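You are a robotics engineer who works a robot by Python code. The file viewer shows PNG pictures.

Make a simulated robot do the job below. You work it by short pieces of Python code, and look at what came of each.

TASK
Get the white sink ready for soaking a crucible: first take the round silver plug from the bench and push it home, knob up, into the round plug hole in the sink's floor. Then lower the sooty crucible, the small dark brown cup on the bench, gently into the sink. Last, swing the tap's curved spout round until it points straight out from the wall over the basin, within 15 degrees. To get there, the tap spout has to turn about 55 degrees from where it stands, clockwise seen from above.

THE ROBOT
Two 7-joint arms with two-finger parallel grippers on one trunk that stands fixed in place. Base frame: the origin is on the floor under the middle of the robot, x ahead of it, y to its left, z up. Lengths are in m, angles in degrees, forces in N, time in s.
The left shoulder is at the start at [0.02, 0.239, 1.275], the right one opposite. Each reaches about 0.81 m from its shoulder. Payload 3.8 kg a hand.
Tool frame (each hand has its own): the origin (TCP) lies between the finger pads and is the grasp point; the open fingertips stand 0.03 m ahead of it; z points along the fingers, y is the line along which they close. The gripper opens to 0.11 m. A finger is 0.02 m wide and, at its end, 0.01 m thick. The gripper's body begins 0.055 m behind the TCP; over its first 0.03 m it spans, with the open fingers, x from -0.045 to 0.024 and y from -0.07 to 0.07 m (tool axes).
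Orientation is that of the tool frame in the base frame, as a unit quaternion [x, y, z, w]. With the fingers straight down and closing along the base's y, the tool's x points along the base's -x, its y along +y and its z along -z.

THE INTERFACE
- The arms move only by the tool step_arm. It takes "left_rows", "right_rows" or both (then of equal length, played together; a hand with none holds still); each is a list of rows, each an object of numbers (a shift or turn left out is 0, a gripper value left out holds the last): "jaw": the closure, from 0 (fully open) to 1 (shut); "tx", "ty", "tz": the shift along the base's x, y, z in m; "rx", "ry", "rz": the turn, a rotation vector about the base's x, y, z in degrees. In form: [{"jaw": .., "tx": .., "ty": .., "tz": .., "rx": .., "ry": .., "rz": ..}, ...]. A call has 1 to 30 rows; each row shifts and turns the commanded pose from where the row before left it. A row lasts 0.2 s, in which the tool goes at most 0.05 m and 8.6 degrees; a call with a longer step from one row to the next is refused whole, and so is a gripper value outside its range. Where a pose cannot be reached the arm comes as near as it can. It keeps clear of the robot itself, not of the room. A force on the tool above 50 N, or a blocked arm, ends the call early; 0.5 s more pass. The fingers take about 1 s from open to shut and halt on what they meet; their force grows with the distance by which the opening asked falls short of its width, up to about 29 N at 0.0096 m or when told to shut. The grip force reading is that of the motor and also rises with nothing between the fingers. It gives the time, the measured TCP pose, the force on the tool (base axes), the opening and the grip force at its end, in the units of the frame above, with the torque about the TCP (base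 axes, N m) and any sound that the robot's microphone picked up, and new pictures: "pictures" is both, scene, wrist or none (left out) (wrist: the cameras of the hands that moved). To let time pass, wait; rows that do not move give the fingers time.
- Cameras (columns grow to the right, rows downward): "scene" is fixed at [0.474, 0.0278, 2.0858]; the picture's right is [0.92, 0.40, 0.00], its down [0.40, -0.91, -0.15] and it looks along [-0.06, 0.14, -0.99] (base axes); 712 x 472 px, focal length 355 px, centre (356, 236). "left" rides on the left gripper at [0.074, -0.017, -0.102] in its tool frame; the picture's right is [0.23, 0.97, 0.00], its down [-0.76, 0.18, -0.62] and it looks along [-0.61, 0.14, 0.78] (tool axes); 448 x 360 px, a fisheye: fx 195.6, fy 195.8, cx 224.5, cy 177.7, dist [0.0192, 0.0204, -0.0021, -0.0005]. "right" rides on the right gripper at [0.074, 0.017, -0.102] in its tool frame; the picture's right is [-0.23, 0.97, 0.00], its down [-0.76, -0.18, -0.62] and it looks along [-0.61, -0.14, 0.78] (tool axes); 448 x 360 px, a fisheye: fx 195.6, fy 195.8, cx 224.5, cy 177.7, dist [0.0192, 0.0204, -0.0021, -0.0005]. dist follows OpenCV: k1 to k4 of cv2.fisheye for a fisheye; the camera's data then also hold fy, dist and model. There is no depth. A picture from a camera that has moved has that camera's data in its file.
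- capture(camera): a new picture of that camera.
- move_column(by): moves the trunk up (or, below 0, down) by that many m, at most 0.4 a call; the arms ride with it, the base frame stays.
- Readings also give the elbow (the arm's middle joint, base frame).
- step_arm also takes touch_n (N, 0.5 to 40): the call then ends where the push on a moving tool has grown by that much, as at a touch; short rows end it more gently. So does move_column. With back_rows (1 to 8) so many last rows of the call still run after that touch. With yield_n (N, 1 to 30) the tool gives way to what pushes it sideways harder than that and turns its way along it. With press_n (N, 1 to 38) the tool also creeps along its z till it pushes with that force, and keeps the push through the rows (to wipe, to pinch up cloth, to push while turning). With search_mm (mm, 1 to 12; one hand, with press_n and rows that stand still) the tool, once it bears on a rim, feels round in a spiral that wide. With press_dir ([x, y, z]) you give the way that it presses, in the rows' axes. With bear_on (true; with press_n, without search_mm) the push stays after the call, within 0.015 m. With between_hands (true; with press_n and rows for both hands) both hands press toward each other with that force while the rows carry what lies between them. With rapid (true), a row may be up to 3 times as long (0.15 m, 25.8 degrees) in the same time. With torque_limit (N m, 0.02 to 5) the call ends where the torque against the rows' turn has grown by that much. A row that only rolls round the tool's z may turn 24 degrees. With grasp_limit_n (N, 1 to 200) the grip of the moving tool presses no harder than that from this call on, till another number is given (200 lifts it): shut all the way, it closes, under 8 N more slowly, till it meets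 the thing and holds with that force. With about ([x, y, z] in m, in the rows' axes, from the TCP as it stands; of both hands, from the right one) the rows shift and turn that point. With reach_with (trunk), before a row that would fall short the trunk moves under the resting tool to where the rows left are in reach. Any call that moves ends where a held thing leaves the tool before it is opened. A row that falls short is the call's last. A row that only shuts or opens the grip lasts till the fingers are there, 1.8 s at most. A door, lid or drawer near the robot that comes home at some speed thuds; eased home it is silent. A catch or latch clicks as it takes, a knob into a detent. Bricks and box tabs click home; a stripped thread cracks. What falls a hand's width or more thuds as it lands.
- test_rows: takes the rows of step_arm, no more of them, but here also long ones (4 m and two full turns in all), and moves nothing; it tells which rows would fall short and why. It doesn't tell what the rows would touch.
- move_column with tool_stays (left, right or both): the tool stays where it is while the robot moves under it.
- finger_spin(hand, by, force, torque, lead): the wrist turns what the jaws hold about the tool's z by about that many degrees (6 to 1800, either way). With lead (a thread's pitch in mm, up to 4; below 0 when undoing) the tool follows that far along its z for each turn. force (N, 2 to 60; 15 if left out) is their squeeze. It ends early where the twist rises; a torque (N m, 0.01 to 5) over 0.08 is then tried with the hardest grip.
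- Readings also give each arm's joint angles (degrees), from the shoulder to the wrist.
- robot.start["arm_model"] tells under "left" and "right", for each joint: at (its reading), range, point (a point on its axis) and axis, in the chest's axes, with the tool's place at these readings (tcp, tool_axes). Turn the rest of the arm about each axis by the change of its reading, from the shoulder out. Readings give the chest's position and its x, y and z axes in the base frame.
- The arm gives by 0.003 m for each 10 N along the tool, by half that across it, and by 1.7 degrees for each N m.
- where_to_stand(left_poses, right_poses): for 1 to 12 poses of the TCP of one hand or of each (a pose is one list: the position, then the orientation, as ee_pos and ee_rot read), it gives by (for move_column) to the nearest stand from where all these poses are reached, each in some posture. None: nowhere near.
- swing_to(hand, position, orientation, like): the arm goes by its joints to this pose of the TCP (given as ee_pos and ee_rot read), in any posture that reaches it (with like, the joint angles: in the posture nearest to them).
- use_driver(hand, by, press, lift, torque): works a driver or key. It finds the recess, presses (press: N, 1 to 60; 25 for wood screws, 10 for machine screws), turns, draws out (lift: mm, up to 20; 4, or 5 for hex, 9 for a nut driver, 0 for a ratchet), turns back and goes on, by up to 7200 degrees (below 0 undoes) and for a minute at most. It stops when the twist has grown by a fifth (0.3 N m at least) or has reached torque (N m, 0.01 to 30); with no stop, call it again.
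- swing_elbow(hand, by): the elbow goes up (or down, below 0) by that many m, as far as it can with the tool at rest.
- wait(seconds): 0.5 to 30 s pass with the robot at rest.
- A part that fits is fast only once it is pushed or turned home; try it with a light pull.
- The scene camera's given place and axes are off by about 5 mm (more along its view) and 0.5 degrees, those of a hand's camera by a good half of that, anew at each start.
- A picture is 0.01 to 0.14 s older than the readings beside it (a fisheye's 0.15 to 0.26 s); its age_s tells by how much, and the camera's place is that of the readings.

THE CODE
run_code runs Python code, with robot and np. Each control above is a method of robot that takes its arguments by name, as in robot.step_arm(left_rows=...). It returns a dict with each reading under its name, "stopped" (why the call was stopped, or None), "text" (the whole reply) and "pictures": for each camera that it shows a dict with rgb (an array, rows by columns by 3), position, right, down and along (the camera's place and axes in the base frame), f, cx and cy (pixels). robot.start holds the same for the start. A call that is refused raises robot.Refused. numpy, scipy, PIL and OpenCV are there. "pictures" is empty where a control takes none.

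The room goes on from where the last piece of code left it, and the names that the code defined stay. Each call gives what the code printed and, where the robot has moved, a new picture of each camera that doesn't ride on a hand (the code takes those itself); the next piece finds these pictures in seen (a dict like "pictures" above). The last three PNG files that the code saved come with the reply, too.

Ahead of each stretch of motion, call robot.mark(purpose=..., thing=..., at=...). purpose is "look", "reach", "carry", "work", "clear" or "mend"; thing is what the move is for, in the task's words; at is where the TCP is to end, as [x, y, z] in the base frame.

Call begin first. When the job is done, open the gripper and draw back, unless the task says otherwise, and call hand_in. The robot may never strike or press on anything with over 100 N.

Request:
begin()

```text
The code runs in /workdir/runs/start0.
time: 0.0
left_ee_pos: [0.3294, 0.3518, 1.254]
left_ee_rot: [0.0, 1.0, 0.0, 0.0]
left_force: [0.6, 0.2, 0.0]
left_torque: [0.03, 0.0, 0.01]
left_gripper_width: 0.1101
left_grasp_force: 0.1
left_joint angles: [-10.4, 119.6, 26.6, 118.0, 122.2, -88.1, 37.2]
left_elbow: [0.0762, 0.5124, 1.4381]
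right_ee_pos: [0.3561, 0.0183, 1.3012]
right_ee_rot: [0.0, 1.0, -0.001, 0.0]
right_force: [-0.1, -0.4, 0.3]
right_torque: [-0.03, 0.0, -0.01]
right_gripper_width: 0.11
right_grasp_force: 0.0
right_joint angles: [114.9, 10.2, -80.4, 91.5, -64.5, 102.4, -93.8]
right_elbow: [0.3094, -0.2659, 1.4154]
trunk travel left (down, up): [-0.372, 0.198]
chest position: [-0.0012, 0.0004, 1.2751]
chest axes: [[1.0, 0.0, 0.0], [0.0, 1.0, 0.0], [0.0, 0.0, 1.0]]
at 0 s; pictures: scene
```

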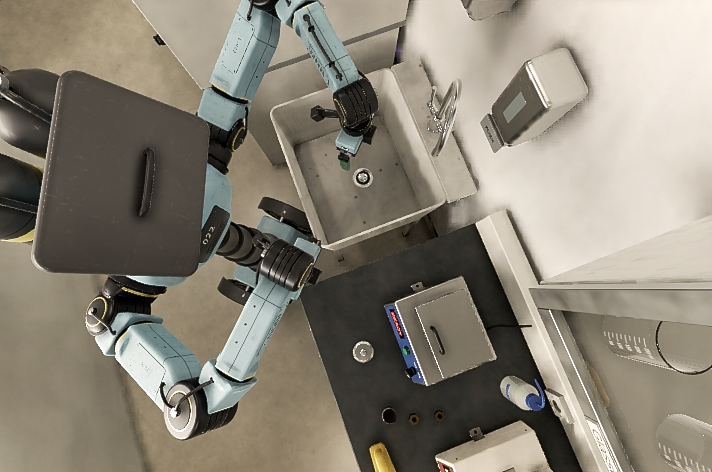

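```python
import numpy as np, cv2
from PIL import Image
s=robot.start
print(s.keys())
print(s['arm_model'])
p=s['pictures']['scene']
print({k:v for k,v in p.items() if k!='rgb'})
im=Image.fromarray(p['rgb'])
im.resize((712*2,472*2),Image.LANCZOS).save('a.png')
L=robot.capture(camera='left'); R=robot.capture(camera='right')
print(L.keys())
for n,c in (('left',L),('right',R)):
    q=c['pictures'][n]
    print({k:v for k,v in q.items() if k!='rgb'})
    Image.fromarray(q['rgb']).resize((896,720),Image.LANCZOS).save(n+'.png')
```

```text
dict_keys(['stopped', 'text', 'time', 'left_ee_pos', 'left_ee_rot', 'left_force', 'left_torque', 'left_gripper_width', 'left_grasp_force', 'left_joint angles', 'left_elbow', 'right_ee_pos', 'right_ee_rot', 'right_force', 'right_torque', 'right_gripper_width', 'right_grasp_force', 'right_joint angles', 'right_elbow', 'trunk travel left (down, up)', 'chest position', 'chest axes', 'pictures', 'arm_model'])
{'left': {'at': [-10.41, 119.63, 26.59, 118.03, 122.22, -88.08, 37.21], 'range': [[-66.0, 170.0], [-23.0, 147.0], [-147.0, 147.0], [2.0, 144.0], [-164.0, 164.0], [-115.0, 115.0], [-172.0, 172.0]], 'point': [[0.02, 0.1698, 0.0], [0.02, 0.2388, 0.0], [0.0286, 0.3229, 0.047], [0.0769, 0.5125, 0.1633], [0.1683, 0.4746, 0.1759], [0.3294, 0.3524, 0.1692], [0.3295, 0.3524, 0.1142]], 'axis': [[0.0, -1.0, 0.0], [0.9836, 0.0, -0.1806], [-0.0893, -0.8692, -0.4863], [0.2999, 0.4421, -0.8454], [-0.7964, 0.6038, 0.0333], [-0.6042, -0.7969, -0.0003], [-0.0004, -0.0001, 1.0]], 'slides': [False, False, False, False, False, False, False], 'tcp': [0.3295, 0.3524, -0.0208], 'tool_axes': [[-1.0, -0.0007, -0.0004], [-0.0007, 1.0, 0.0001], [0.0004, 0.0001, -1.0]]}, 'right': {'at': [114.91, 10.24, -80.38, 91.51, -64.5, 102.37, -93.81], 'range': [[-66.0, 170.0], [-23.0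, 147.0], [-147.0, 147.0], [2.0, 144.0], [-164.0, 164.0], [-115.0, 115.0], [-172.0, 172.0]], 'point': [[0.02, -0.1698, 0.0], [0.02, -0.2388, 0.0], [0.1063, -0.256, 0.0401], [0.3104, -0.2674, 0.1403], [0.343, -0.1791, 0.1732], [0.3561, 0.0181, 0.2165], [0.3561, 0.0181, 0.1615]], 'axis': [[0.0, -1.0, 0.0], [0.4213, 0.0, -0.9069], [0.8925, -0.1777, 0.4145], [-0.4423, -0.1644, 0.8817], [0.0649, 0.9746, 0.2143], [-0.9978, 0.0664, 0.0001], [-0.0001, 0.0002, -1.0]], 'slides': [False, False, False, False, False, False, False], 'tcp': [0.3561, 0.0182, 0.0265], 'tool_axes': [[-1.0, 0.0, 0.0001], [0.0, 1.0, 0.0002], [-0.0001, 0.0002, -1.0]]}}
{'position': array([0.474 , 0.0278, 2.0858]), 'right': array([0.9162, 0.4006, 0.    ]), 'down': array([ 0.3958, -0.9053, -0.1544]), 'along': array([-0.0619,  0.1415, -0.988 ]), 'f': 355.2, 'cx': 356.0, 'cy': 236.0, 'age_s': 0.126}
dict_keys(['stopped', 'text', 'taken', 'pictures'])
{'position': array([0.2572, 0.335 , 1.3564]), 'right': array([-2.289e-01,  9.735e-01, -4.000e-04]), 'down': array([0.761 , 0.1793, 0.6234]), 'along': array([ 0.6069,  0.1424, -0.7819]), 'f': 195.6, 'cx': 224.5, 'cy': 177.7, 'fy': 195.8, 'dist': array([ 0.0192,  0.0204, -0.0021, -0.0005]), 'model': 'fisheye', 'age_s': 0.181}
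{'position': array([0.2828, 0.0354, 1.4033]), 'right': array([2.267e-01, 9.739e-01, 8.000e-04]), 'down': array([ 0.7609, -0.1776,  0.6241]), 'along': array([ 0.608 , -0.1409, -0.7814]), 'f': 195.6, 'cx': 224.5, 'cy': 177.7, 'fy': 195.8, 'dist': array([ 0.0192,  0.0204, -0.0021, -0.0005]), 'model': 'fisheye', 'age_s': 0.247}
at 0 s; pictures: a.png, left.png, right.png
```

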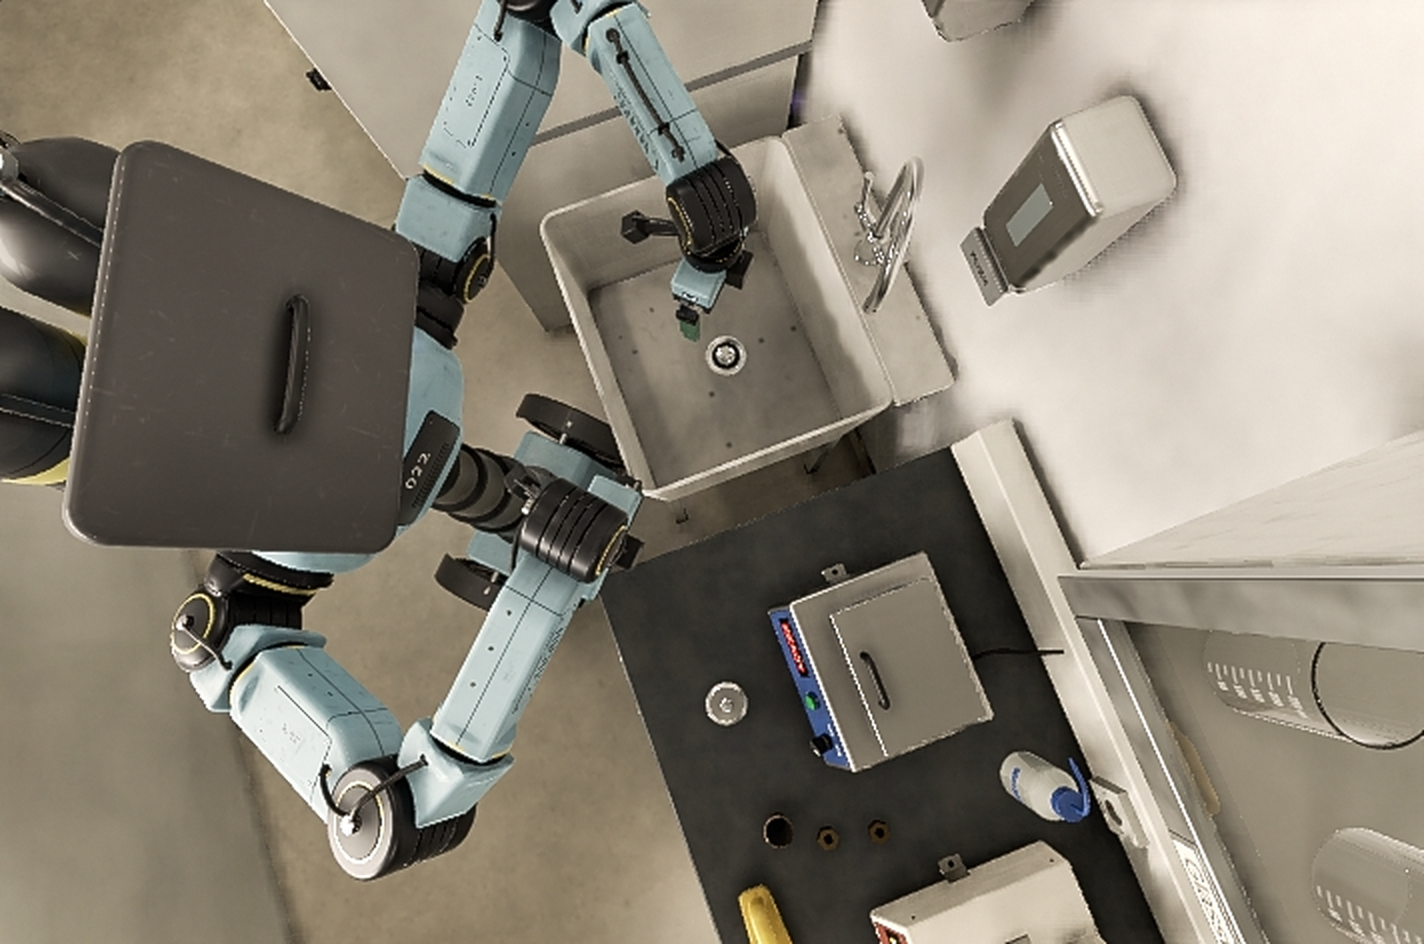

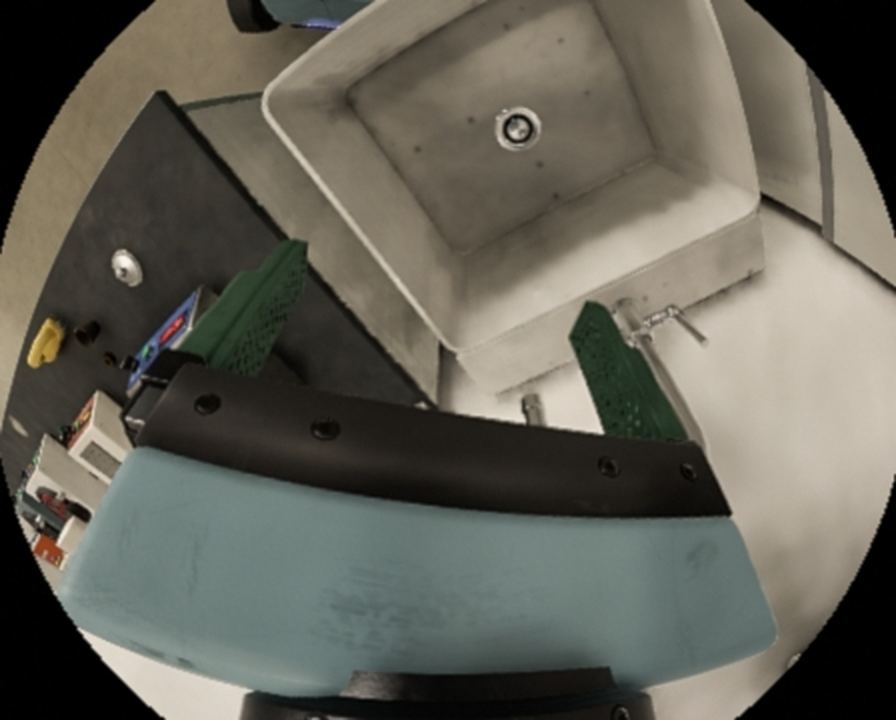

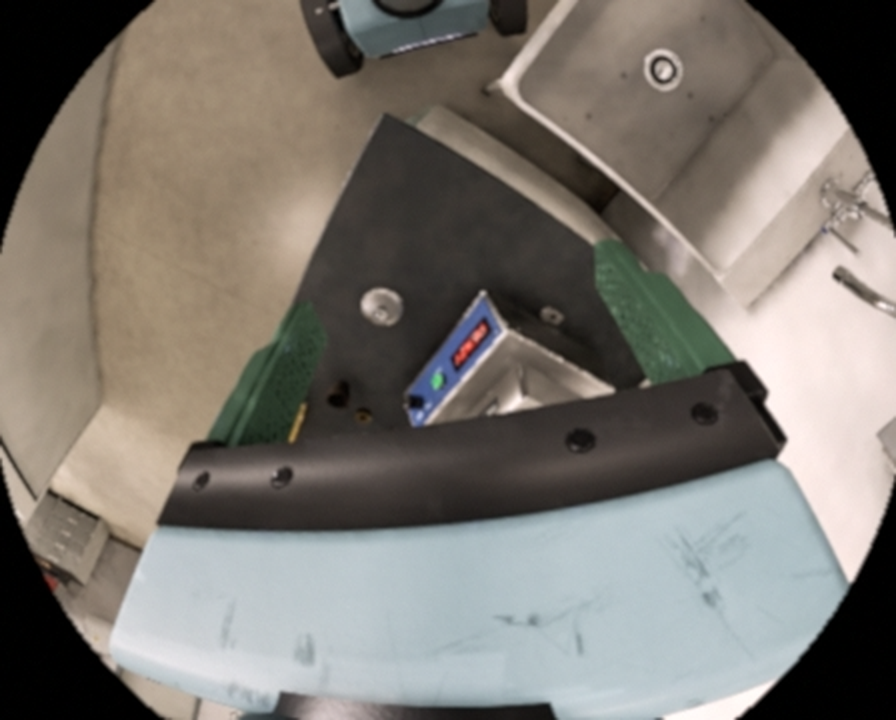

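```python
from scipy.spatial.transform import Rotation as Rot
from PIL import ImageDraw
S0=s['pictures']['scene']; L0=L['pictures']['left']; R0=R['pictures']['right']
def ray(c,u,v):
    if c.get('model')=='fisheye':
        K=np.array([[c['f'],0,c['cx']],[0,c['fy'],c['cy']],[0,0,1.]])
        x=(u-c['cx'])/c['f']; y=(v-c['cy'])/c['fy']
        rd=np.hypot(x,y); th=rd; k=c['dist']
        for i in range(20):
            f=th*(1+k[0]*th**2+k[1]*th**4+k[2]*th**6+k[3]*th**8)-rd
            df=1+3*k[0]*th**2+5*k[1]*th**4+7*k[2]*th**6+9*k[3]*th**8
            th-=f/df
        d=np.array([np.sin(th)*x/max(rd,1e-9),np.sin(th)*y/max(rd,1e-9),np.cos(th)])
    else:
        d=np.array([(u-c['cx'])/c['f'],(v-c['cy'])/c['f'],1.])
    w=d[0]*np.array(c['right'])+d[1]*np.array(c['down'])+d[2]*np.array(c['along'])
    return np.array(c['position']),w/np.linalg.norm(w)
def proj(c,P):
    d=np.array(P,float)-c['position']
    x,y,z=d@c['right'],d@c['down'],d@c['along']
    if c.get('model')=='fisheye':
        r=np.hypot(x,y); th=np.arctan2(r,z); k=c['dist']
        rd=th*(1+k[0]*th**2+k[1]*th**4+k[2]*th**6+k[3]*th**8)
        return np.array([c['cx']+c['f']*rd*x/r,c['cy']+c['fy']*rd*y/r])
    return np.array([c['cx']+c['f']*x/z,c['cy']+c['f']*y/z])
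def tri(obs):
    A=np.zeros((3,3));b=np.zeros(3)
    for c,u,v in obs:
        o,d=ray(c,u,v); M=np.eye(3)-np.outer(d,d); A+=M; b+=M@o
    P=np.linalg.solve(A,b)
    return P,[np.round(proj(c,P)-[u,v],1) for c,u,v in obs]
def onz(c,u,v,z):
    o,d=ray(c,u,v); return o+d*(z-o[2])/d[2]
def crop(c,u,v,h=25,k=14,marks=()):
    u0,v0=int(round(u))-h,int(round(v))-h
    im=Image.fromarray(c['rgb']).crop((u0,v0,u0+2*h,v0+2*h)).resize((2*h*k,2*h*k),Image.BICUBIC)
    d=ImageDraw.Draw(im)
    st=5 if h<=30 else (10 if h<=70 else 20)
    for x in range(u0,u0+2*h):
        if x%st==0:
            X=(x-u0+.5)*k; d.line([(X,0),(X,8)],fill=(255,255,0)); d.text((X+2,8),str(x),fill=(255,60,60))
    for y in range(v0,v0+2*h):
        if y%st==0:
            Y=(y-v0+.5)*k; d.line([(0,Y),(8,Y)],fill=(255,255,0)); d.text((10,Y-4),str(y),fill=(255,60,60))
    for m in marks:
        X=(m[0]-u0+.5)*k;Y=(m[1]-v0+.5)*k
        d.ellipse([X-1.5,Y-1.5,X+1.5,Y+1.5],fill=(255,0,0))
    return im
def sheet(ims,name):
    W=sum(i.width for i in ims);H=max(i.height for i in ims)
    o=Image.new('RGB',(W,H));x=0
    for i in ims:o.paste(i,(x,0));x+=i.width
    o.save(name)
sheet([crop(S0,363,351,20,12),crop(L0,63,133,20,12),crop(R0,190,153,20,12)],'a.png')
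sheet([crop(S0,363,177,20,12),crop(L0,259,64,20,12),crop(R0,331,35,20,12)],'b.png')
sheet([crop(S0,400,415,30,8),crop(L0,44,166,20,12),crop(R0,170,197,20,12)],'c.png')
```

```text
at 0 s; pictures: a.png, b.png, c.png
```

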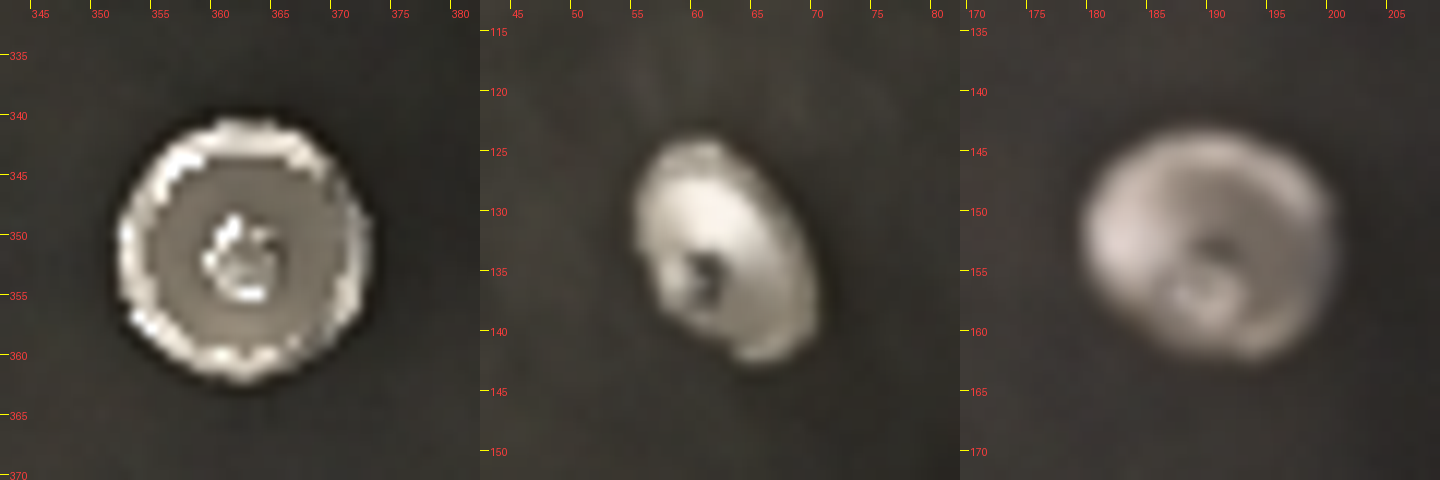

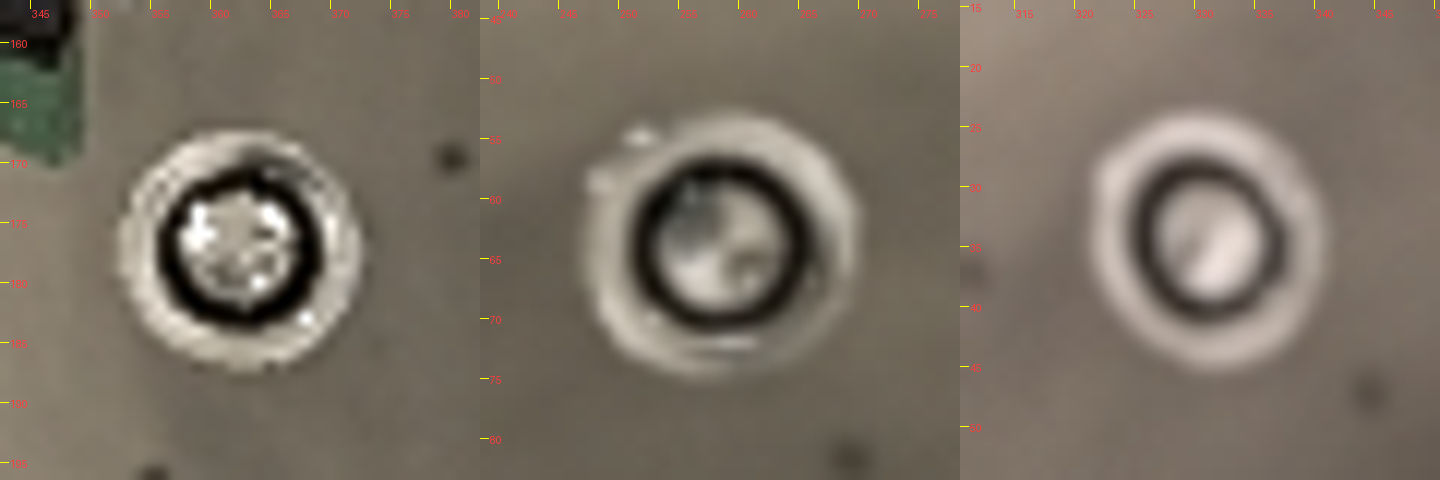

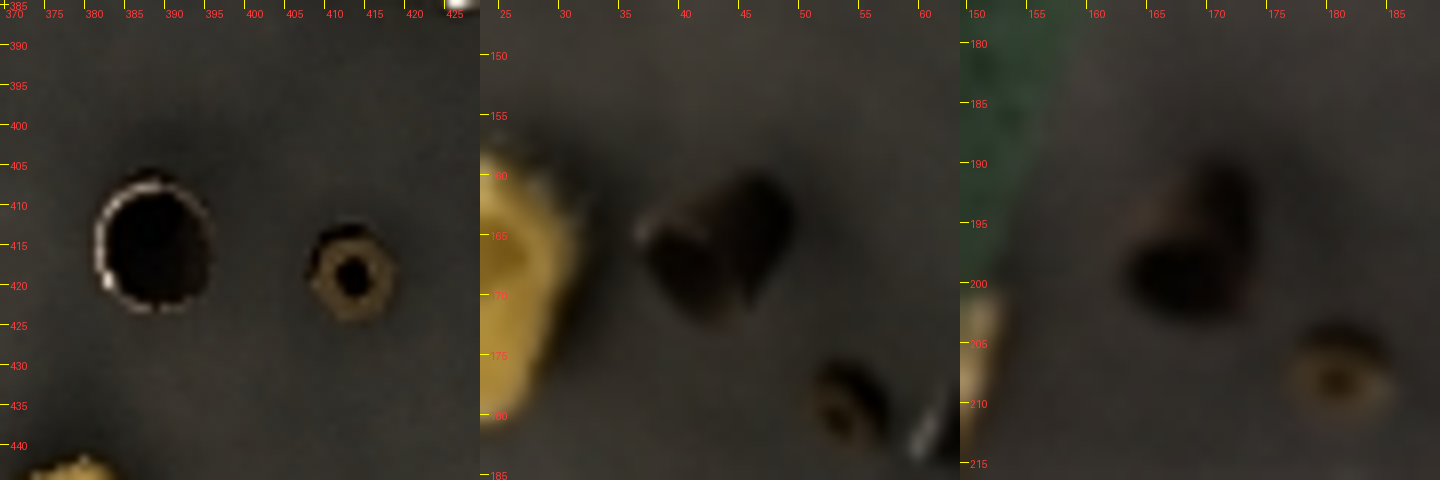

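```python
np.set_printoptions(precision=4,suppress=True)
print('plug disc',tri([(S0,362.7,351.2),(L0,63,133.3),(R0,190.2,151.5)]))
print('plug knob',tri([(S0,362.7,352.2),(L0,59,136),(R0,189.8,156.7)]))
print('drain',tri([(S0,362.4,177.2),(L0,258.6,63.9),(R0,331.2,34.5)]))
print('cruc top',tri([(S0,388.7,415.5),(L0,40.5,168.3),(R0,167.7,199.7)]))
print('nut',tri([(S0,413.6,419),(L0,53.3,180.5),(R0,181,208.2)]))
print('bench corner',tri([(S0,299,290),(L0,79,45),(R0,192,56)]))
print('sink corner near right',tri([(S0,324,247),(L0,132,49),(R0,252,43)]))
sheet([crop(S0,440,120,50,9)],'a.png')
sheet([crop(L0,305,185,55,7),crop(R0,400,120,48,8)],'b.png')
sheet([crop(S0,370,160,115,4)],'c.png')
```

```text
plug disc (array([ 0.5709, -0.1423,  0.8713]), [array([-0.4,  0.1]), array([ 0.1, -0.5]), array([0.4, 0.8])])
plug knob (array([ 0.5711, -0.1413,  0.8959]), [array([-0.1,  0.1]), array([-0. ,  0.3]), array([ 0.1, -0.4])])
drain (array([0.2984, 0.4847, 0.5755]), [array([-1.4,  2.2]), array([1.9, 0.7]), array([0.8, 0.3])])
cruc top (array([ 0.7195, -0.2796,  0.9105]), [array([ 0.1, -0.1]), array([-0. , -0.1]), array([-0.,  0.])])
nut (array([ 0.8019, -0.2647,  0.8815]), [array([ 0.1, -0.2]), array([ 0. , -0.1]), array([-0.2,  0.1])])
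bench corner (array([ 0.2933, -0.0485,  0.8658]), [array([-0.8,  0.8]), array([-0.1,  0. ]), array([1.5, 0. ])])
sink corner near right (array([0.3019, 0.1132, 0.8556]), [array([-3.4,  1.8]), array([1.3, 0.3]), array([3.4, 2.3])])
at 0 s; pictures: a.png, b.png, c.png
```

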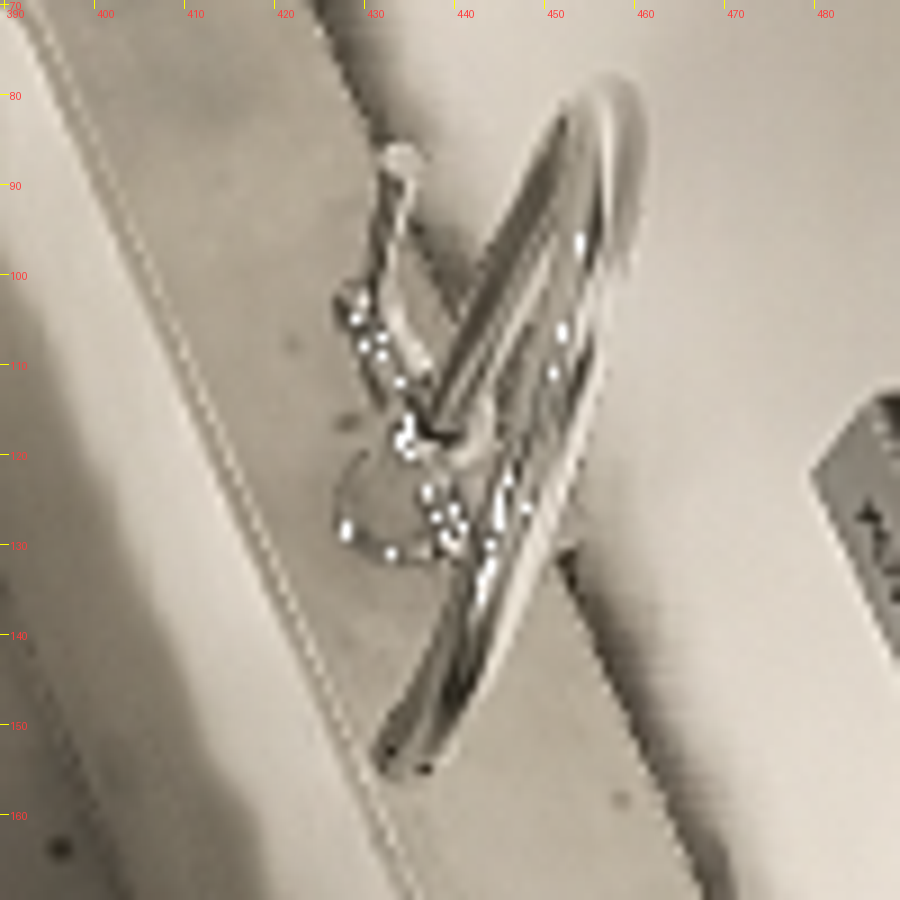

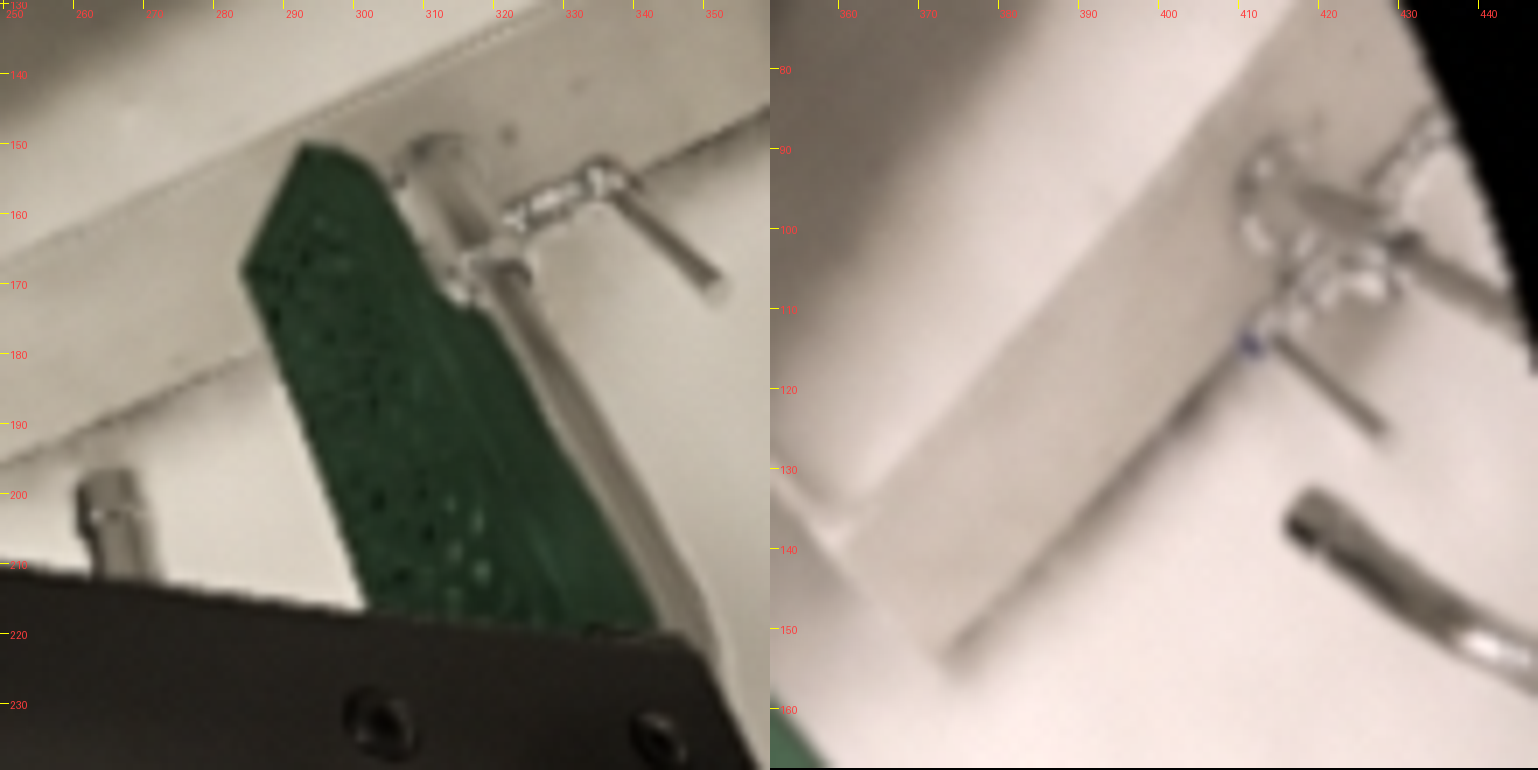

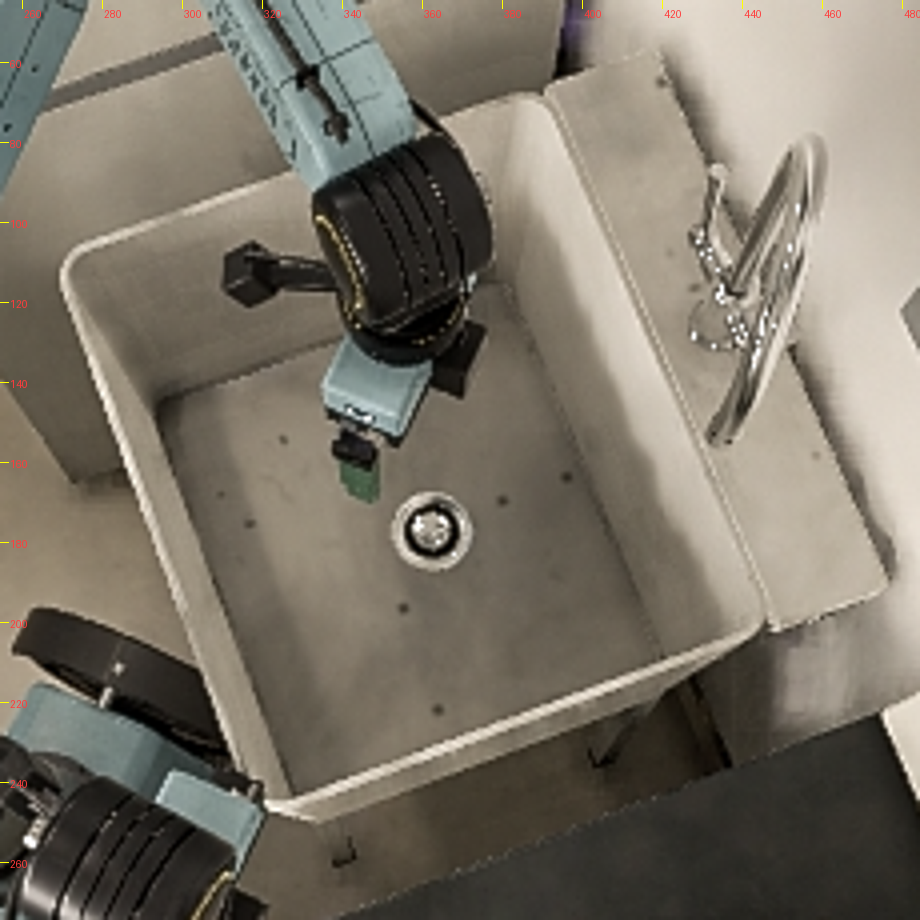

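```python
print('spout tip',tri([(S0,434.5,153),(L0,264.5,199),(R0,418.5,135)]))
print('spout base collar',tri([(S0,440,116),(L0,319.5,169),(R0,430,103.5)]))
print('tap foot',tri([(S0,432.5,125.5),(L0,311,154),(R0,414.5,95.5)]))
print('left lever tip',tri([(S0,434,87),(L0,351.5,170)]))
print('deck back right',tri([(S0,477,191),(L0,246,197),(R0,373,155)]))
print('deck front right',tri([(S0,447,201),(L0,228,177),(R0,360,140)]))
print('deck back left',tri([(S0,419,57.5),(L0,381,134)]))
print('deck front left',tri([(S0,390.5,67),(L0,379,105)]))
print('spot',tri([(S0,380,169.6),(L0,269.3,81.7),(R0,344.5,47.3)]))
print('spot',tri([(S0,355.3,196.3),(L0,235,59.7),(R0,312,37.5)]))
print('spot',tri([(S0,396,163.8),(L0,277.5,98),(R0,356,59.3)]))
for z in (0.86,):
    for n,(u,v) in dict(nl=(268,107),nr=(322,248),fr=(446,200),fl=(390,66),br=(477,191),bl=(419,57.5)).items(): print(n,onz(S0,u,v,z))
for n,(u,v) in dict(nl=(293,145),nr=(329,245),fr=(420,208),fl=(380,115)).items(): print(n,onz(S0,u,v,0.575))
for n,(u,v) in dict(c=(299,290),f=(358,470),b=(475,223)).items(): print('bench',n,onz(S0,u,v,0.862))
sheet([crop(L0,290,100,100,5)],'a.png')
sheet([crop(S0,420,350,100,5)],'b.png')
sheet([crop(S0,470,100,130,4)],'c.png')
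```

```text
spout tip (array([0.5236, 0.4939, 1.065 ]), [array([-1.5,  1.9]), array([3.6, 1.8]), array([-0.9,  0.5])])
spout base collar (array([0.4969, 0.6885, 0.9315]), [array([-1.7,  1.6]), array([3.6, 2.2]), array([-1.8,  0.4])])
tap foot (array([0.4896, 0.6807, 0.8632]), [array([-1.1,  2.2]), array([3.1, 2. ]), array([-0.9, -0.3])])
left lever tip (array([0.4461, 0.7561, 0.9698]), [array([0.3, 2.5]), array([2.7, 0. ])])
deck back right (array([0.7263, 0.5277, 0.853 ]), [array([-0.6, -0.3]), array([0.6, 2.1]), array([-1.3, -1.1])])
deck front right (array([0.6395, 0.441 , 0.8665]), [array([-1.1,  0.9]), array([1.4, 2.1]), array([-0.7, -0.8])])
deck back left (array([0.3418, 0.9554, 0.813 ]), [array([0.7, 1.6]), array([ 1.6, -0.5])])
deck front left (array([0.2527, 0.8801, 0.8044]), [array([0.7, 1.2]), array([ 1.4, -0.6])])
spot (array([0.3555, 0.5498, 0.5682]), [array([-1.4,  2.3]), array([2.2, 0.9]), array([0.5, 0.3])])
spot (array([0.3062, 0.3911, 0.5873]), [array([-1.2,  1.9]), array([1.3, 0.6]), array([1.1, 0. ])])
spot (array([0.41  , 0.6025, 0.5757]), [array([-1.4,  1.8]), array([2.1, 1. ]), array([0. , 0.4])])
nl [-0.0951  0.5158  0.86  ]
nr [0.3059 0.1174 0.86  ]
fr [0.638  0.4498 0.86  ]
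fl [0.2546 0.85   0.86  ]
br [0.7272 0.5248 0.86  ]
bl [0.3416 0.9265 0.86  ]
nl [-0.045   0.5095  0.575 ]
nr [0.2889 0.162  0.575 ]
fr [0.5854 0.4691 0.575 ]
fl [0.2562 0.7982 0.575 ]
bench c [ 0.294  -0.0453  0.862 ]
bench f [ 0.7031 -0.4805  0.862 ]
bench b [0.7612 0.4126 0.862 ]
at 0 s; pictures: a.png, b.png, c.png
```

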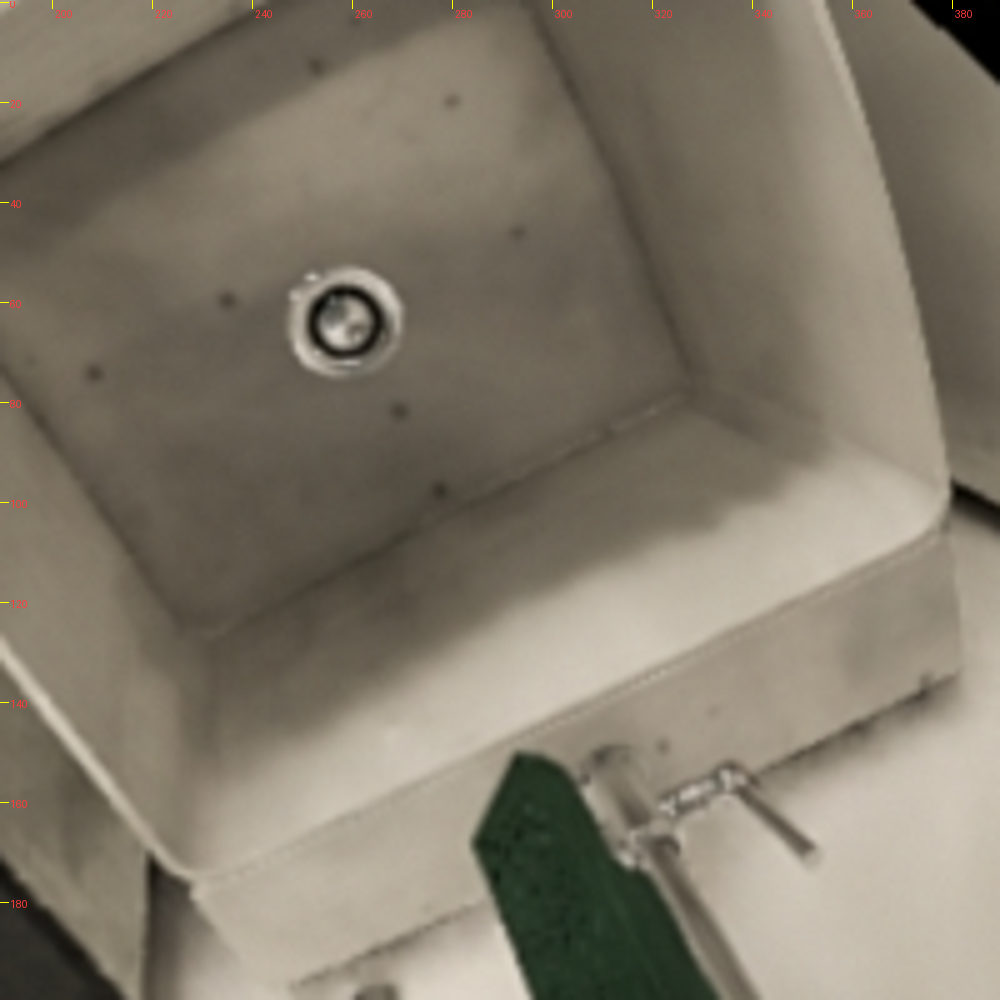

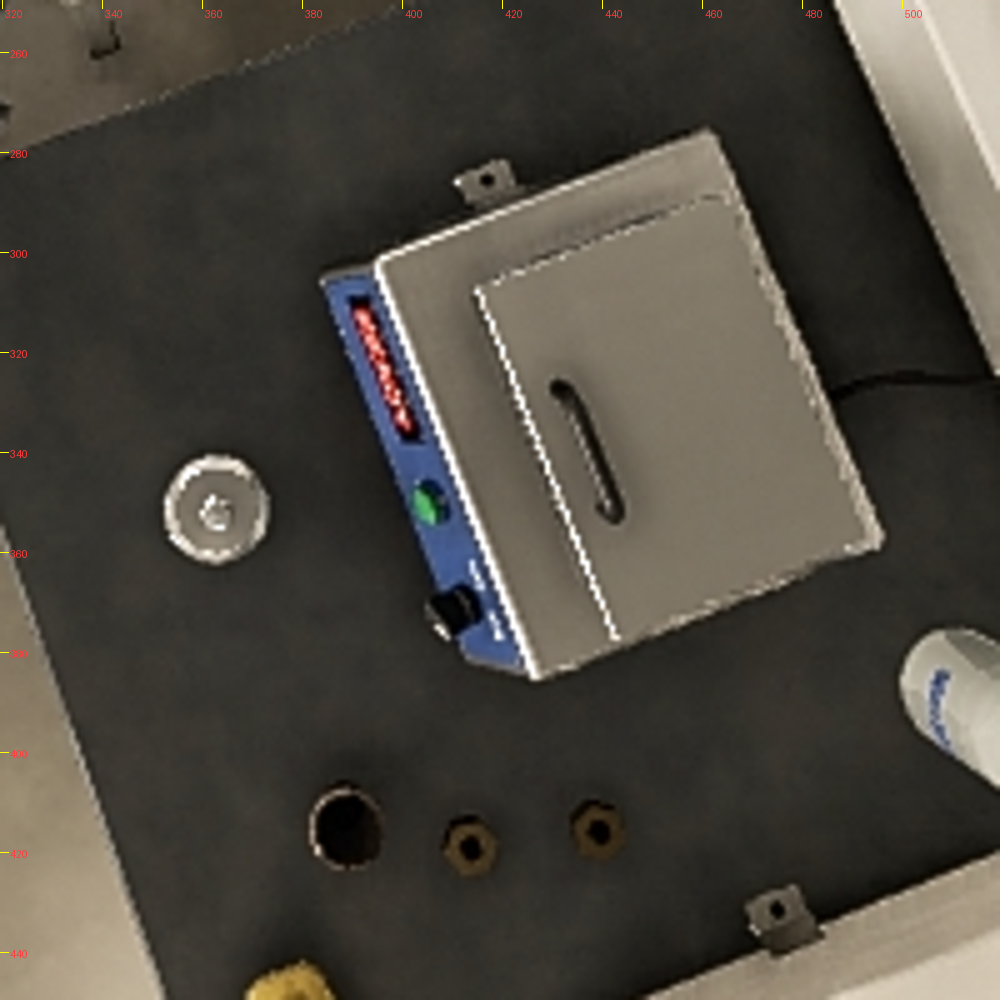

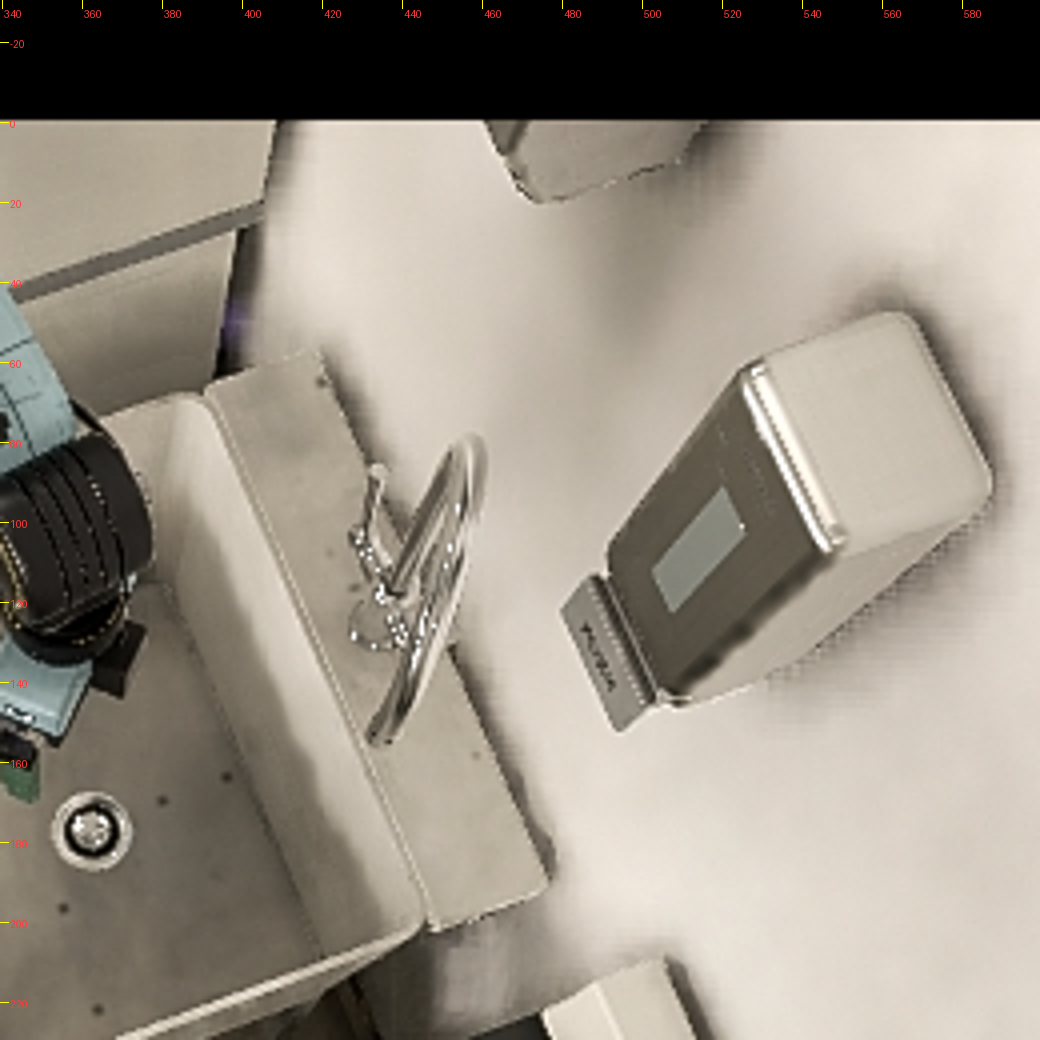

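```python
Rdown=Rot.from_quat([0,1,0,0])
def ori(yaw,tilt,roll=0):
    # fingers lean by tilt toward heading yaw; roll=0: camera on the near (under) side
    return Rot.from_euler('z',yaw,degrees=True)*Rot.from_euler('y',-tilt,degrees=True)*Rdown*Rot.from_euler('z',roll,degrees=True)
def pose(P,R_): return [float(x) for x in list(P)+list(R_.as_quat())]
plug=np.array([0.571,-0.142,0.888]); drain=np.array([0.298,0.485,0.59]); cru=np.array([0.7195,-0.2796,0.895])
for yaw in (-35,-50):
  for tilt in (0,15,20,25,30):
    R_=ori(yaw,tilt); P=plug-0.02*R_.as_matrix()[:,2]
    r=robot.where_to_stand(left_poses=[pose(P,R_)])
    print('L plug',yaw,tilt,r['text'][:200])
for tilt in (0,25,30,35,40,50):
    R_=ori(-3,tilt); P=cru-0.012*R_.as_matrix()[:,2]
    print('R cru',tilt,robot.where_to_stand(right_poses=[pose(P,R_)])['text'][:200])
for tilt in (0,20,25):
    R_=ori(40,tilt); P=drain-0.02*R_.as_matrix()[:,2]
    print('L drain',tilt,robot.where_to_stand(left_poses=[pose(P,R_)])['text'][:200])
    print('R drain',tilt,robot.where_to_stand(right_poses=[pose(P,ori(70,tilt))])['text'][:200])
print('L cru',robot.where_to_stand(left_poses=[pose(cru-0.02*ori(-37,70).as_matrix()[:,2],ori(-37,70))])['text'])
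```

```text
L plug -35 0 by: None
L plug -35 15 by: None
L plug -35 20 by: None
L plug -35 25 by: -0.2
L plug -35 30 by: -0.2
L plug -50 0 by: None
L plug -50 15 by: None
L plug -50 20 by: None
L plug -50 25 by: -0.2
L plug -50 30 by: -0.2
R cru 0 by: None
R cru 25 by: None
R cru 30 by: None
R cru 35 by: -0.2
R cru 40 by: -0.2
R cru 50 by: -0.2
L drain 0 by: -0.2
R drain 0 by: None
L drain 20 by: -0.1
R drain 20 by: None
L drain 25 by: -0.1
R drain 25 by: None
L cru by: None
at 0 s; pictures: scene
```

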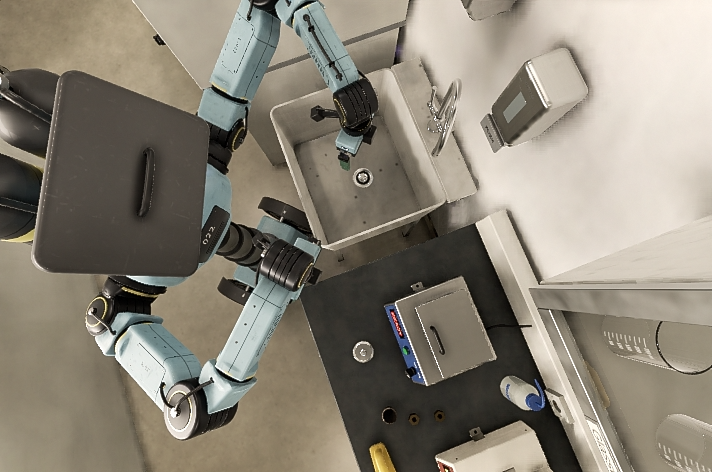

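```python
from scipy.optimize import least_squares
AM=s['arm_model']
def fk(h,q,chest=np.array([0,0,0.])):
    m=AM[h]; Rm=np.eye(3); t=np.zeros(3); pts=[]
    for i in range(7):
        a=np.array(m['axis'][i]); a=a/np.linalg.norm(a); p_=np.array(m['point'][i])
        pts.append(Rm@p_+t+chest)
        Ri=Rot.from_rotvec(a*np.radians(q[i]-m['at'][i])).as_matrix()
        t=t+Rm@(p_-Ri@p_); Rm=Rm@Ri
    return Rm@np.array(m['tcp'])+t+chest, Rm@np.array(m['tool_axes']).T, pts
def ik(h,P,R_,cz,q0,w=1e-5):
    rg=np.array(AM[h]['range']); ch=np.array([0,0,cz])
    def f(q):
        p_,Rm,_=fk(h,q,ch)
        return np.r_[p_-P,0.3*(Rot.from_matrix(Rm)*R_.inv()).as_rotvec(),w*(q-q0)]
    r=least_squares(f,np.clip(q0,rg[:,0]+1.1,rg[:,1]-1.1),bounds=(rg[:,0]+1,rg[:,1]-1))
    return r.x,np.linalg.norm(r.fun[:6]),fk(h,r.x,ch)[2]
from scipy.spatial.transform import Slerp
def track(h,q,P0,R0_,P1,R1,cz0,cz1,n=12,show=True):
    sl=Slerp([0,1],Rot.concatenate([R0_,R1]))
    for t in np.linspace(0,1,n+1)[1:]:
        q,e,pts=ik(h,P0+(P1-P0)*t,sl(t),cz0+(cz1-cz0)*t,q)
    if show: print(np.round(q),round(e,4),'elbow',pts[3],'wrist',pts[5])
    return q
qL=np.array(AM['left']['at']); qR=np.array(AM['right']['at'])
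PL=np.array(s['left_ee_pos']); PR=np.array(s['right_ee_pos'])
for cz in (1.175,1.125,1.075):
  for tilt in (25,30,35):
    R_=ori(-35,tilt); P=plug-0.02*R_.as_matrix()[:,2]
    print('L',cz,tilt,end=' '); track('left',qL,PL,Rdown,P,R_,1.275,cz)
  for tilt in (35,40,45):
    R_=ori(-3,tilt); P=cru-0.012*R_.as_matrix()[:,2]
    print('R',cz,tilt,end=' '); track('right',qR,PR,Rdown,P,R_,1.275,cz)
# bath and dispenser
print('bath top front left',tri([(S0,395,302),(R0,252,163)]))
print('bath panel corner',tri([(S0,383.5,305.5),(R0,241.5,145),(L0,100,143)]))
```

```text
L 1.175 25 [-65. 146.  56. 114.  78. -31.  51.] 0.2537 elbow [0.2817 0.3988 1.2786] wrist [0.3973 0.1518 1.156 ]
L 1.175 30 [-65. 146.  55. 115.  71. -29.  57.] 0.2472 elbow [0.2817 0.399  1.2783] wrist [0.3938 0.1527 1.151 ]
L 1.175 35 [-65. 146.  54. 116.  63. -27.  63.] 0.2418 elbow [0.2817 0.3993 1.2778] wrist [0.3903 0.1539 1.1458]
R 1.175 35 [  81.   25.  -97.   45. -106.   46. -147.] 0.0 elbow [ 0.3213 -0.3466  1.1261] wrist [ 0.6038 -0.2736  1.0605]
R 1.175 40 [  82.   28.  -99.   51. -114.   41. -138.] 0.0 elbow [ 0.3151 -0.3628  1.1262] wrist [ 0.5898 -0.2729  1.0497]
R 1.175 45 [  81.   30. -102.   56. -123.   37. -128.] 0.0 elbow [ 0.3098 -0.3744  1.1254] wrist [ 0.5768 -0.2722  1.0378]
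L 1.125 25 [-65. 146.  60. 113.  82. -35.  48.] 0.236 elbow [0.2814 0.3978 1.2308] wrist [0.4006 0.1425 1.1304]
L 1.125 30 [-65. 146.  60. 114.  76. -32.  53.] 0.2286 elbow [0.2815 0.3979 1.2304] wrist [0.3971 0.143  1.1251]
L 1.125 35 [-65. 146.  59. 115.  68. -30.  59.] 0.2223 elbow [0.2815 0.3981 1.23  ] wrist [0.3935 0.1438 1.1195]
R 1.125 35 [  86.   27.  -96.   49. -106.   51. -147.] 0.0 elbow [ 0.32   -0.3583  1.1014] wrist [ 0.6038 -0.2736  1.0605]
R 1.125 40 [  86.   30.  -98.   56. -113.   46. -139.] 0.0 elbow [ 0.3131 -0.3741  1.1007] wrist [ 0.5898 -0.2729  1.0497]
R 1.125 45 [  86.   32. -100.   61. -121.   42. -131.] 0.0 elbow [ 0.3072 -0.386   1.0992] wrist [ 0.5768 -0.2722  1.0378]
L 1.075 25 [-65. 146.  65. 111.  85. -39.  46.] 0.2222 elbow [0.2811 0.3968 1.1831] wrist [0.4033 0.1347 1.1071]
L 1.075 30 [-65. 146.  64. 112.  80. -36.  50.] 0.2139 elbow [0.2812 0.397  1.1827] wrist [0.3997 0.1347 1.1017]
L 1.075 35 [-65. 146.  64. 113.  73. -34.  55.] 0.2065 elbow [0.2812 0.3971 1.1823] wrist [0.3962 0.135  1.0958]
R 1.075 35 [  90.   28.  -95.   51. -105.   56. -148.] 0.0 elbow [ 0.3189 -0.3633  1.0751] wrist [ 0.6038 -0.2736  1.0605]
R 1.075 40 [  90.   31.  -96.   58. -110.   52. -141.] 0.0 elbow [ 0.3115 -0.3796  1.0736] wrist [ 0.5898 -0.2729  1.0497]
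R 1.075 45 [  90.   33.  -98.   63. -118.   48. -134.] 0.0 elbow [ 0.3051 -0.3923  1.0712] wrist [ 0.5768 -0.2722  1.0378]
bath top front left (array([0.599 , 0.0441, 0.9537]), [array([-0.4,  0.9]), array([ 1. , -0.2])])
bath panel corner (array([0.5748, 0.0213, 0.8885]), [array([-0.4,  0.2]), array([0.3, 0.5]), array([ 0.2, -0.3])])
at 0 s; pictures: none, as the robot has not moved
```

```python
for cz in (1.175,1.125,1.075):
  for tilt in (25,30,35):
    R_=ori(-35,tilt); P=plug-0.02*R_.as_matrix()[:,2]
    for q0 in ([90,-10,90,45,90,-65,0],[90,-10,-90,45,90,-65,0],[90,-10,-90,45,-90,65,0]):
        q,e,pts=ik('left',P,R_,cz,np.array(q0,float))
        if e<0.003: print(cz,tilt,np.round(q),round(e,4),pts[3],pts[5])
def rowd(dp,dr=None,jaw=None):
    d={'tx':float(dp[0]),'ty':float(dp[1]),'tz':float(dp[2])}
    if dr is not None: d.update(rx=float(dr[0]),ry=float(dr[1]),rz=float(dr[2]))
    if jaw is not None: d['jaw']=float(jaw)
    return d
R_=ori(-35,30); P=plug-0.02*R_.as_matrix()[:,2]+[0,0,0.15]
print(robot.test_rows(left_rows=[rowd(P-PL,(R_*Rdown.inv()).as_rotvec(degrees=True))],right_rows=[rowd(np.array([0.56,-0.36,1.2])-PR,(ori(10,35)*Rdown.inv()).as_rotvec(degrees=True))])['text'])
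```

```text
1.175 25 [ 83. -11. -99.  49.  77. -58.  30.] 0.0 [0.3279 0.1489 1.1312] [ 0.4983 -0.0911  1.0783]
1.175 25 [  86.  -12. -105.   49.  -97.   55. -149.] 0.0 [0.3287 0.1462 1.1437] [ 0.4984 -0.0911  1.0784]
1.175 30 [ 50. -22. -33.  56.  10. -78.   6.] 0.0 [0.2608 0.1052 1.0048] [ 0.485  -0.0818  1.0699]
1.175 30 [ 82.  -7. -98.  56.  69. -54.  37.] 0.0 [0.3322 0.1694 1.125 ] [ 0.485  -0.0817  1.0699]
1.175 30 [  88.   -9. -110.   56. -100.   48. -141.] 0.0 [0.3338 0.1621 1.1539] [ 0.4851 -0.0818  1.0699]
1.175 35 [ 45. -22. -30.  62.   6. -75.   4.] 0.0 [0.2447 0.1054 0.9838] [ 0.4723 -0.0729  1.06  ]
1.175 35 [ 79.  -4. -96.  62.  60. -52.  42.] 0.0 [0.3333 0.1867 1.1119] [ 0.4723 -0.0729  1.06  ]
1.175 35 [  91.   -8. -117.   62. -103.   40. -131.] 0.0 [0.3363 0.1698 1.1695] [ 0.4724 -0.073   1.0601]
1.125 25 [ 88. -10. -97.  52.  80. -62.  31.] 0.0 [0.3326 0.1559 1.1095] [ 0.4983 -0.0911  1.0783]
1.125 25 [  90.  -10. -101.   52.  -95.   59. -149.] 0.0 [0.3324 0.154  1.1205] [ 0.4984 -0.0911  1.0784]
1.125 30 [ 54. -22. -32.  60.  12. -85.   7.] 0.0 [0.2716 0.1037 0.9725] [ 0.485  -0.0818  1.0699]
1.125 30 [ 87.  -6. -96.  60.  73. -58.  37.] 0.0 [0.3369 0.1758 1.1039] [ 0.485  -0.0817  1.0699]
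1.125 30 [  92.   -7. -106.   60.  -98.   52. -142.] 0.0 [0.3365 0.1708 1.1295] [ 0.4851 -0.0818  1.0699]
1.125 35 [ 49. -22. -30.  66.   7. -82.   5.] 0.0 [0.2575 0.1042 0.9509] [ 0.4723 -0.0729  1.06  ]
1.125 35 [ 84.  -3. -94.  66.  64. -56.  42.] 0.0 [0.3388 0.1927 1.0919] [ 0.4723 -0.0729  1.06  ]
1.125 35 [  95.   -5. -111.   66. -102.   45. -133.] 0.0 [0.338  0.181  1.1431] [ 0.4724 -0.073   1.0601]
1.075 25 [ 93.  -9. -94.  53.  83. -66.  30.] 0.0 [0.3333 0.1582 1.0872] [ 0.4983 -0.0911  1.0783]
1.075 25 [  94.   -9.  -98.   53.  -94.   64. -150.] 0.0 [0.3327 0.1572 1.0949] [ 0.4984 -0.0911  1.0784]
1.075 30 [ 59. -22. -32.  61.  15. -90.   9.] 0.0 [0.285  0.1036 0.9472] [ 0.485  -0.0818  1.0699]
1.075 30 [ 92.  -6. -94.  61.  77. -62.  36.] 0.0 [0.338  0.1783 1.0827] [ 0.485  -0.0817  1.0699]
1.075 30 [  96.   -6. -101.   61.  -97.   58. -143.] 0.0 [0.3364 0.1756 1.1022] [ 0.4851 -0.0818  1.0699]
1.075 35 [ 54. -22. -31.  67.  11. -88.   7.] 0.0 [0.2741 0.1056 0.9249] [ 0.4723 -0.0729  1.06  ]
1.075 35 [ 90.  -2. -93.  67.  69. -59.  41.] 0.0 [0.3408 0.1954 1.0727] [ 0.4723 -0.0729  1.06  ]
1.075 35 [  98.   -4. -106.   67. -100.   51. -136.] 0.0 [0.3376 0.1886 1.1131] [ 0.4724 -0.073   1.0601]
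left hand would fall short: row 1 (row 1: joint 1, 2 at its end (1 is at the shoulder); short by 0.278 m and 22.0 degrees; another posture of the arm reaches the last pose; with reach_with the robot looks for a place from which the rows are in reach)
at 0 s; pictures: scene
```

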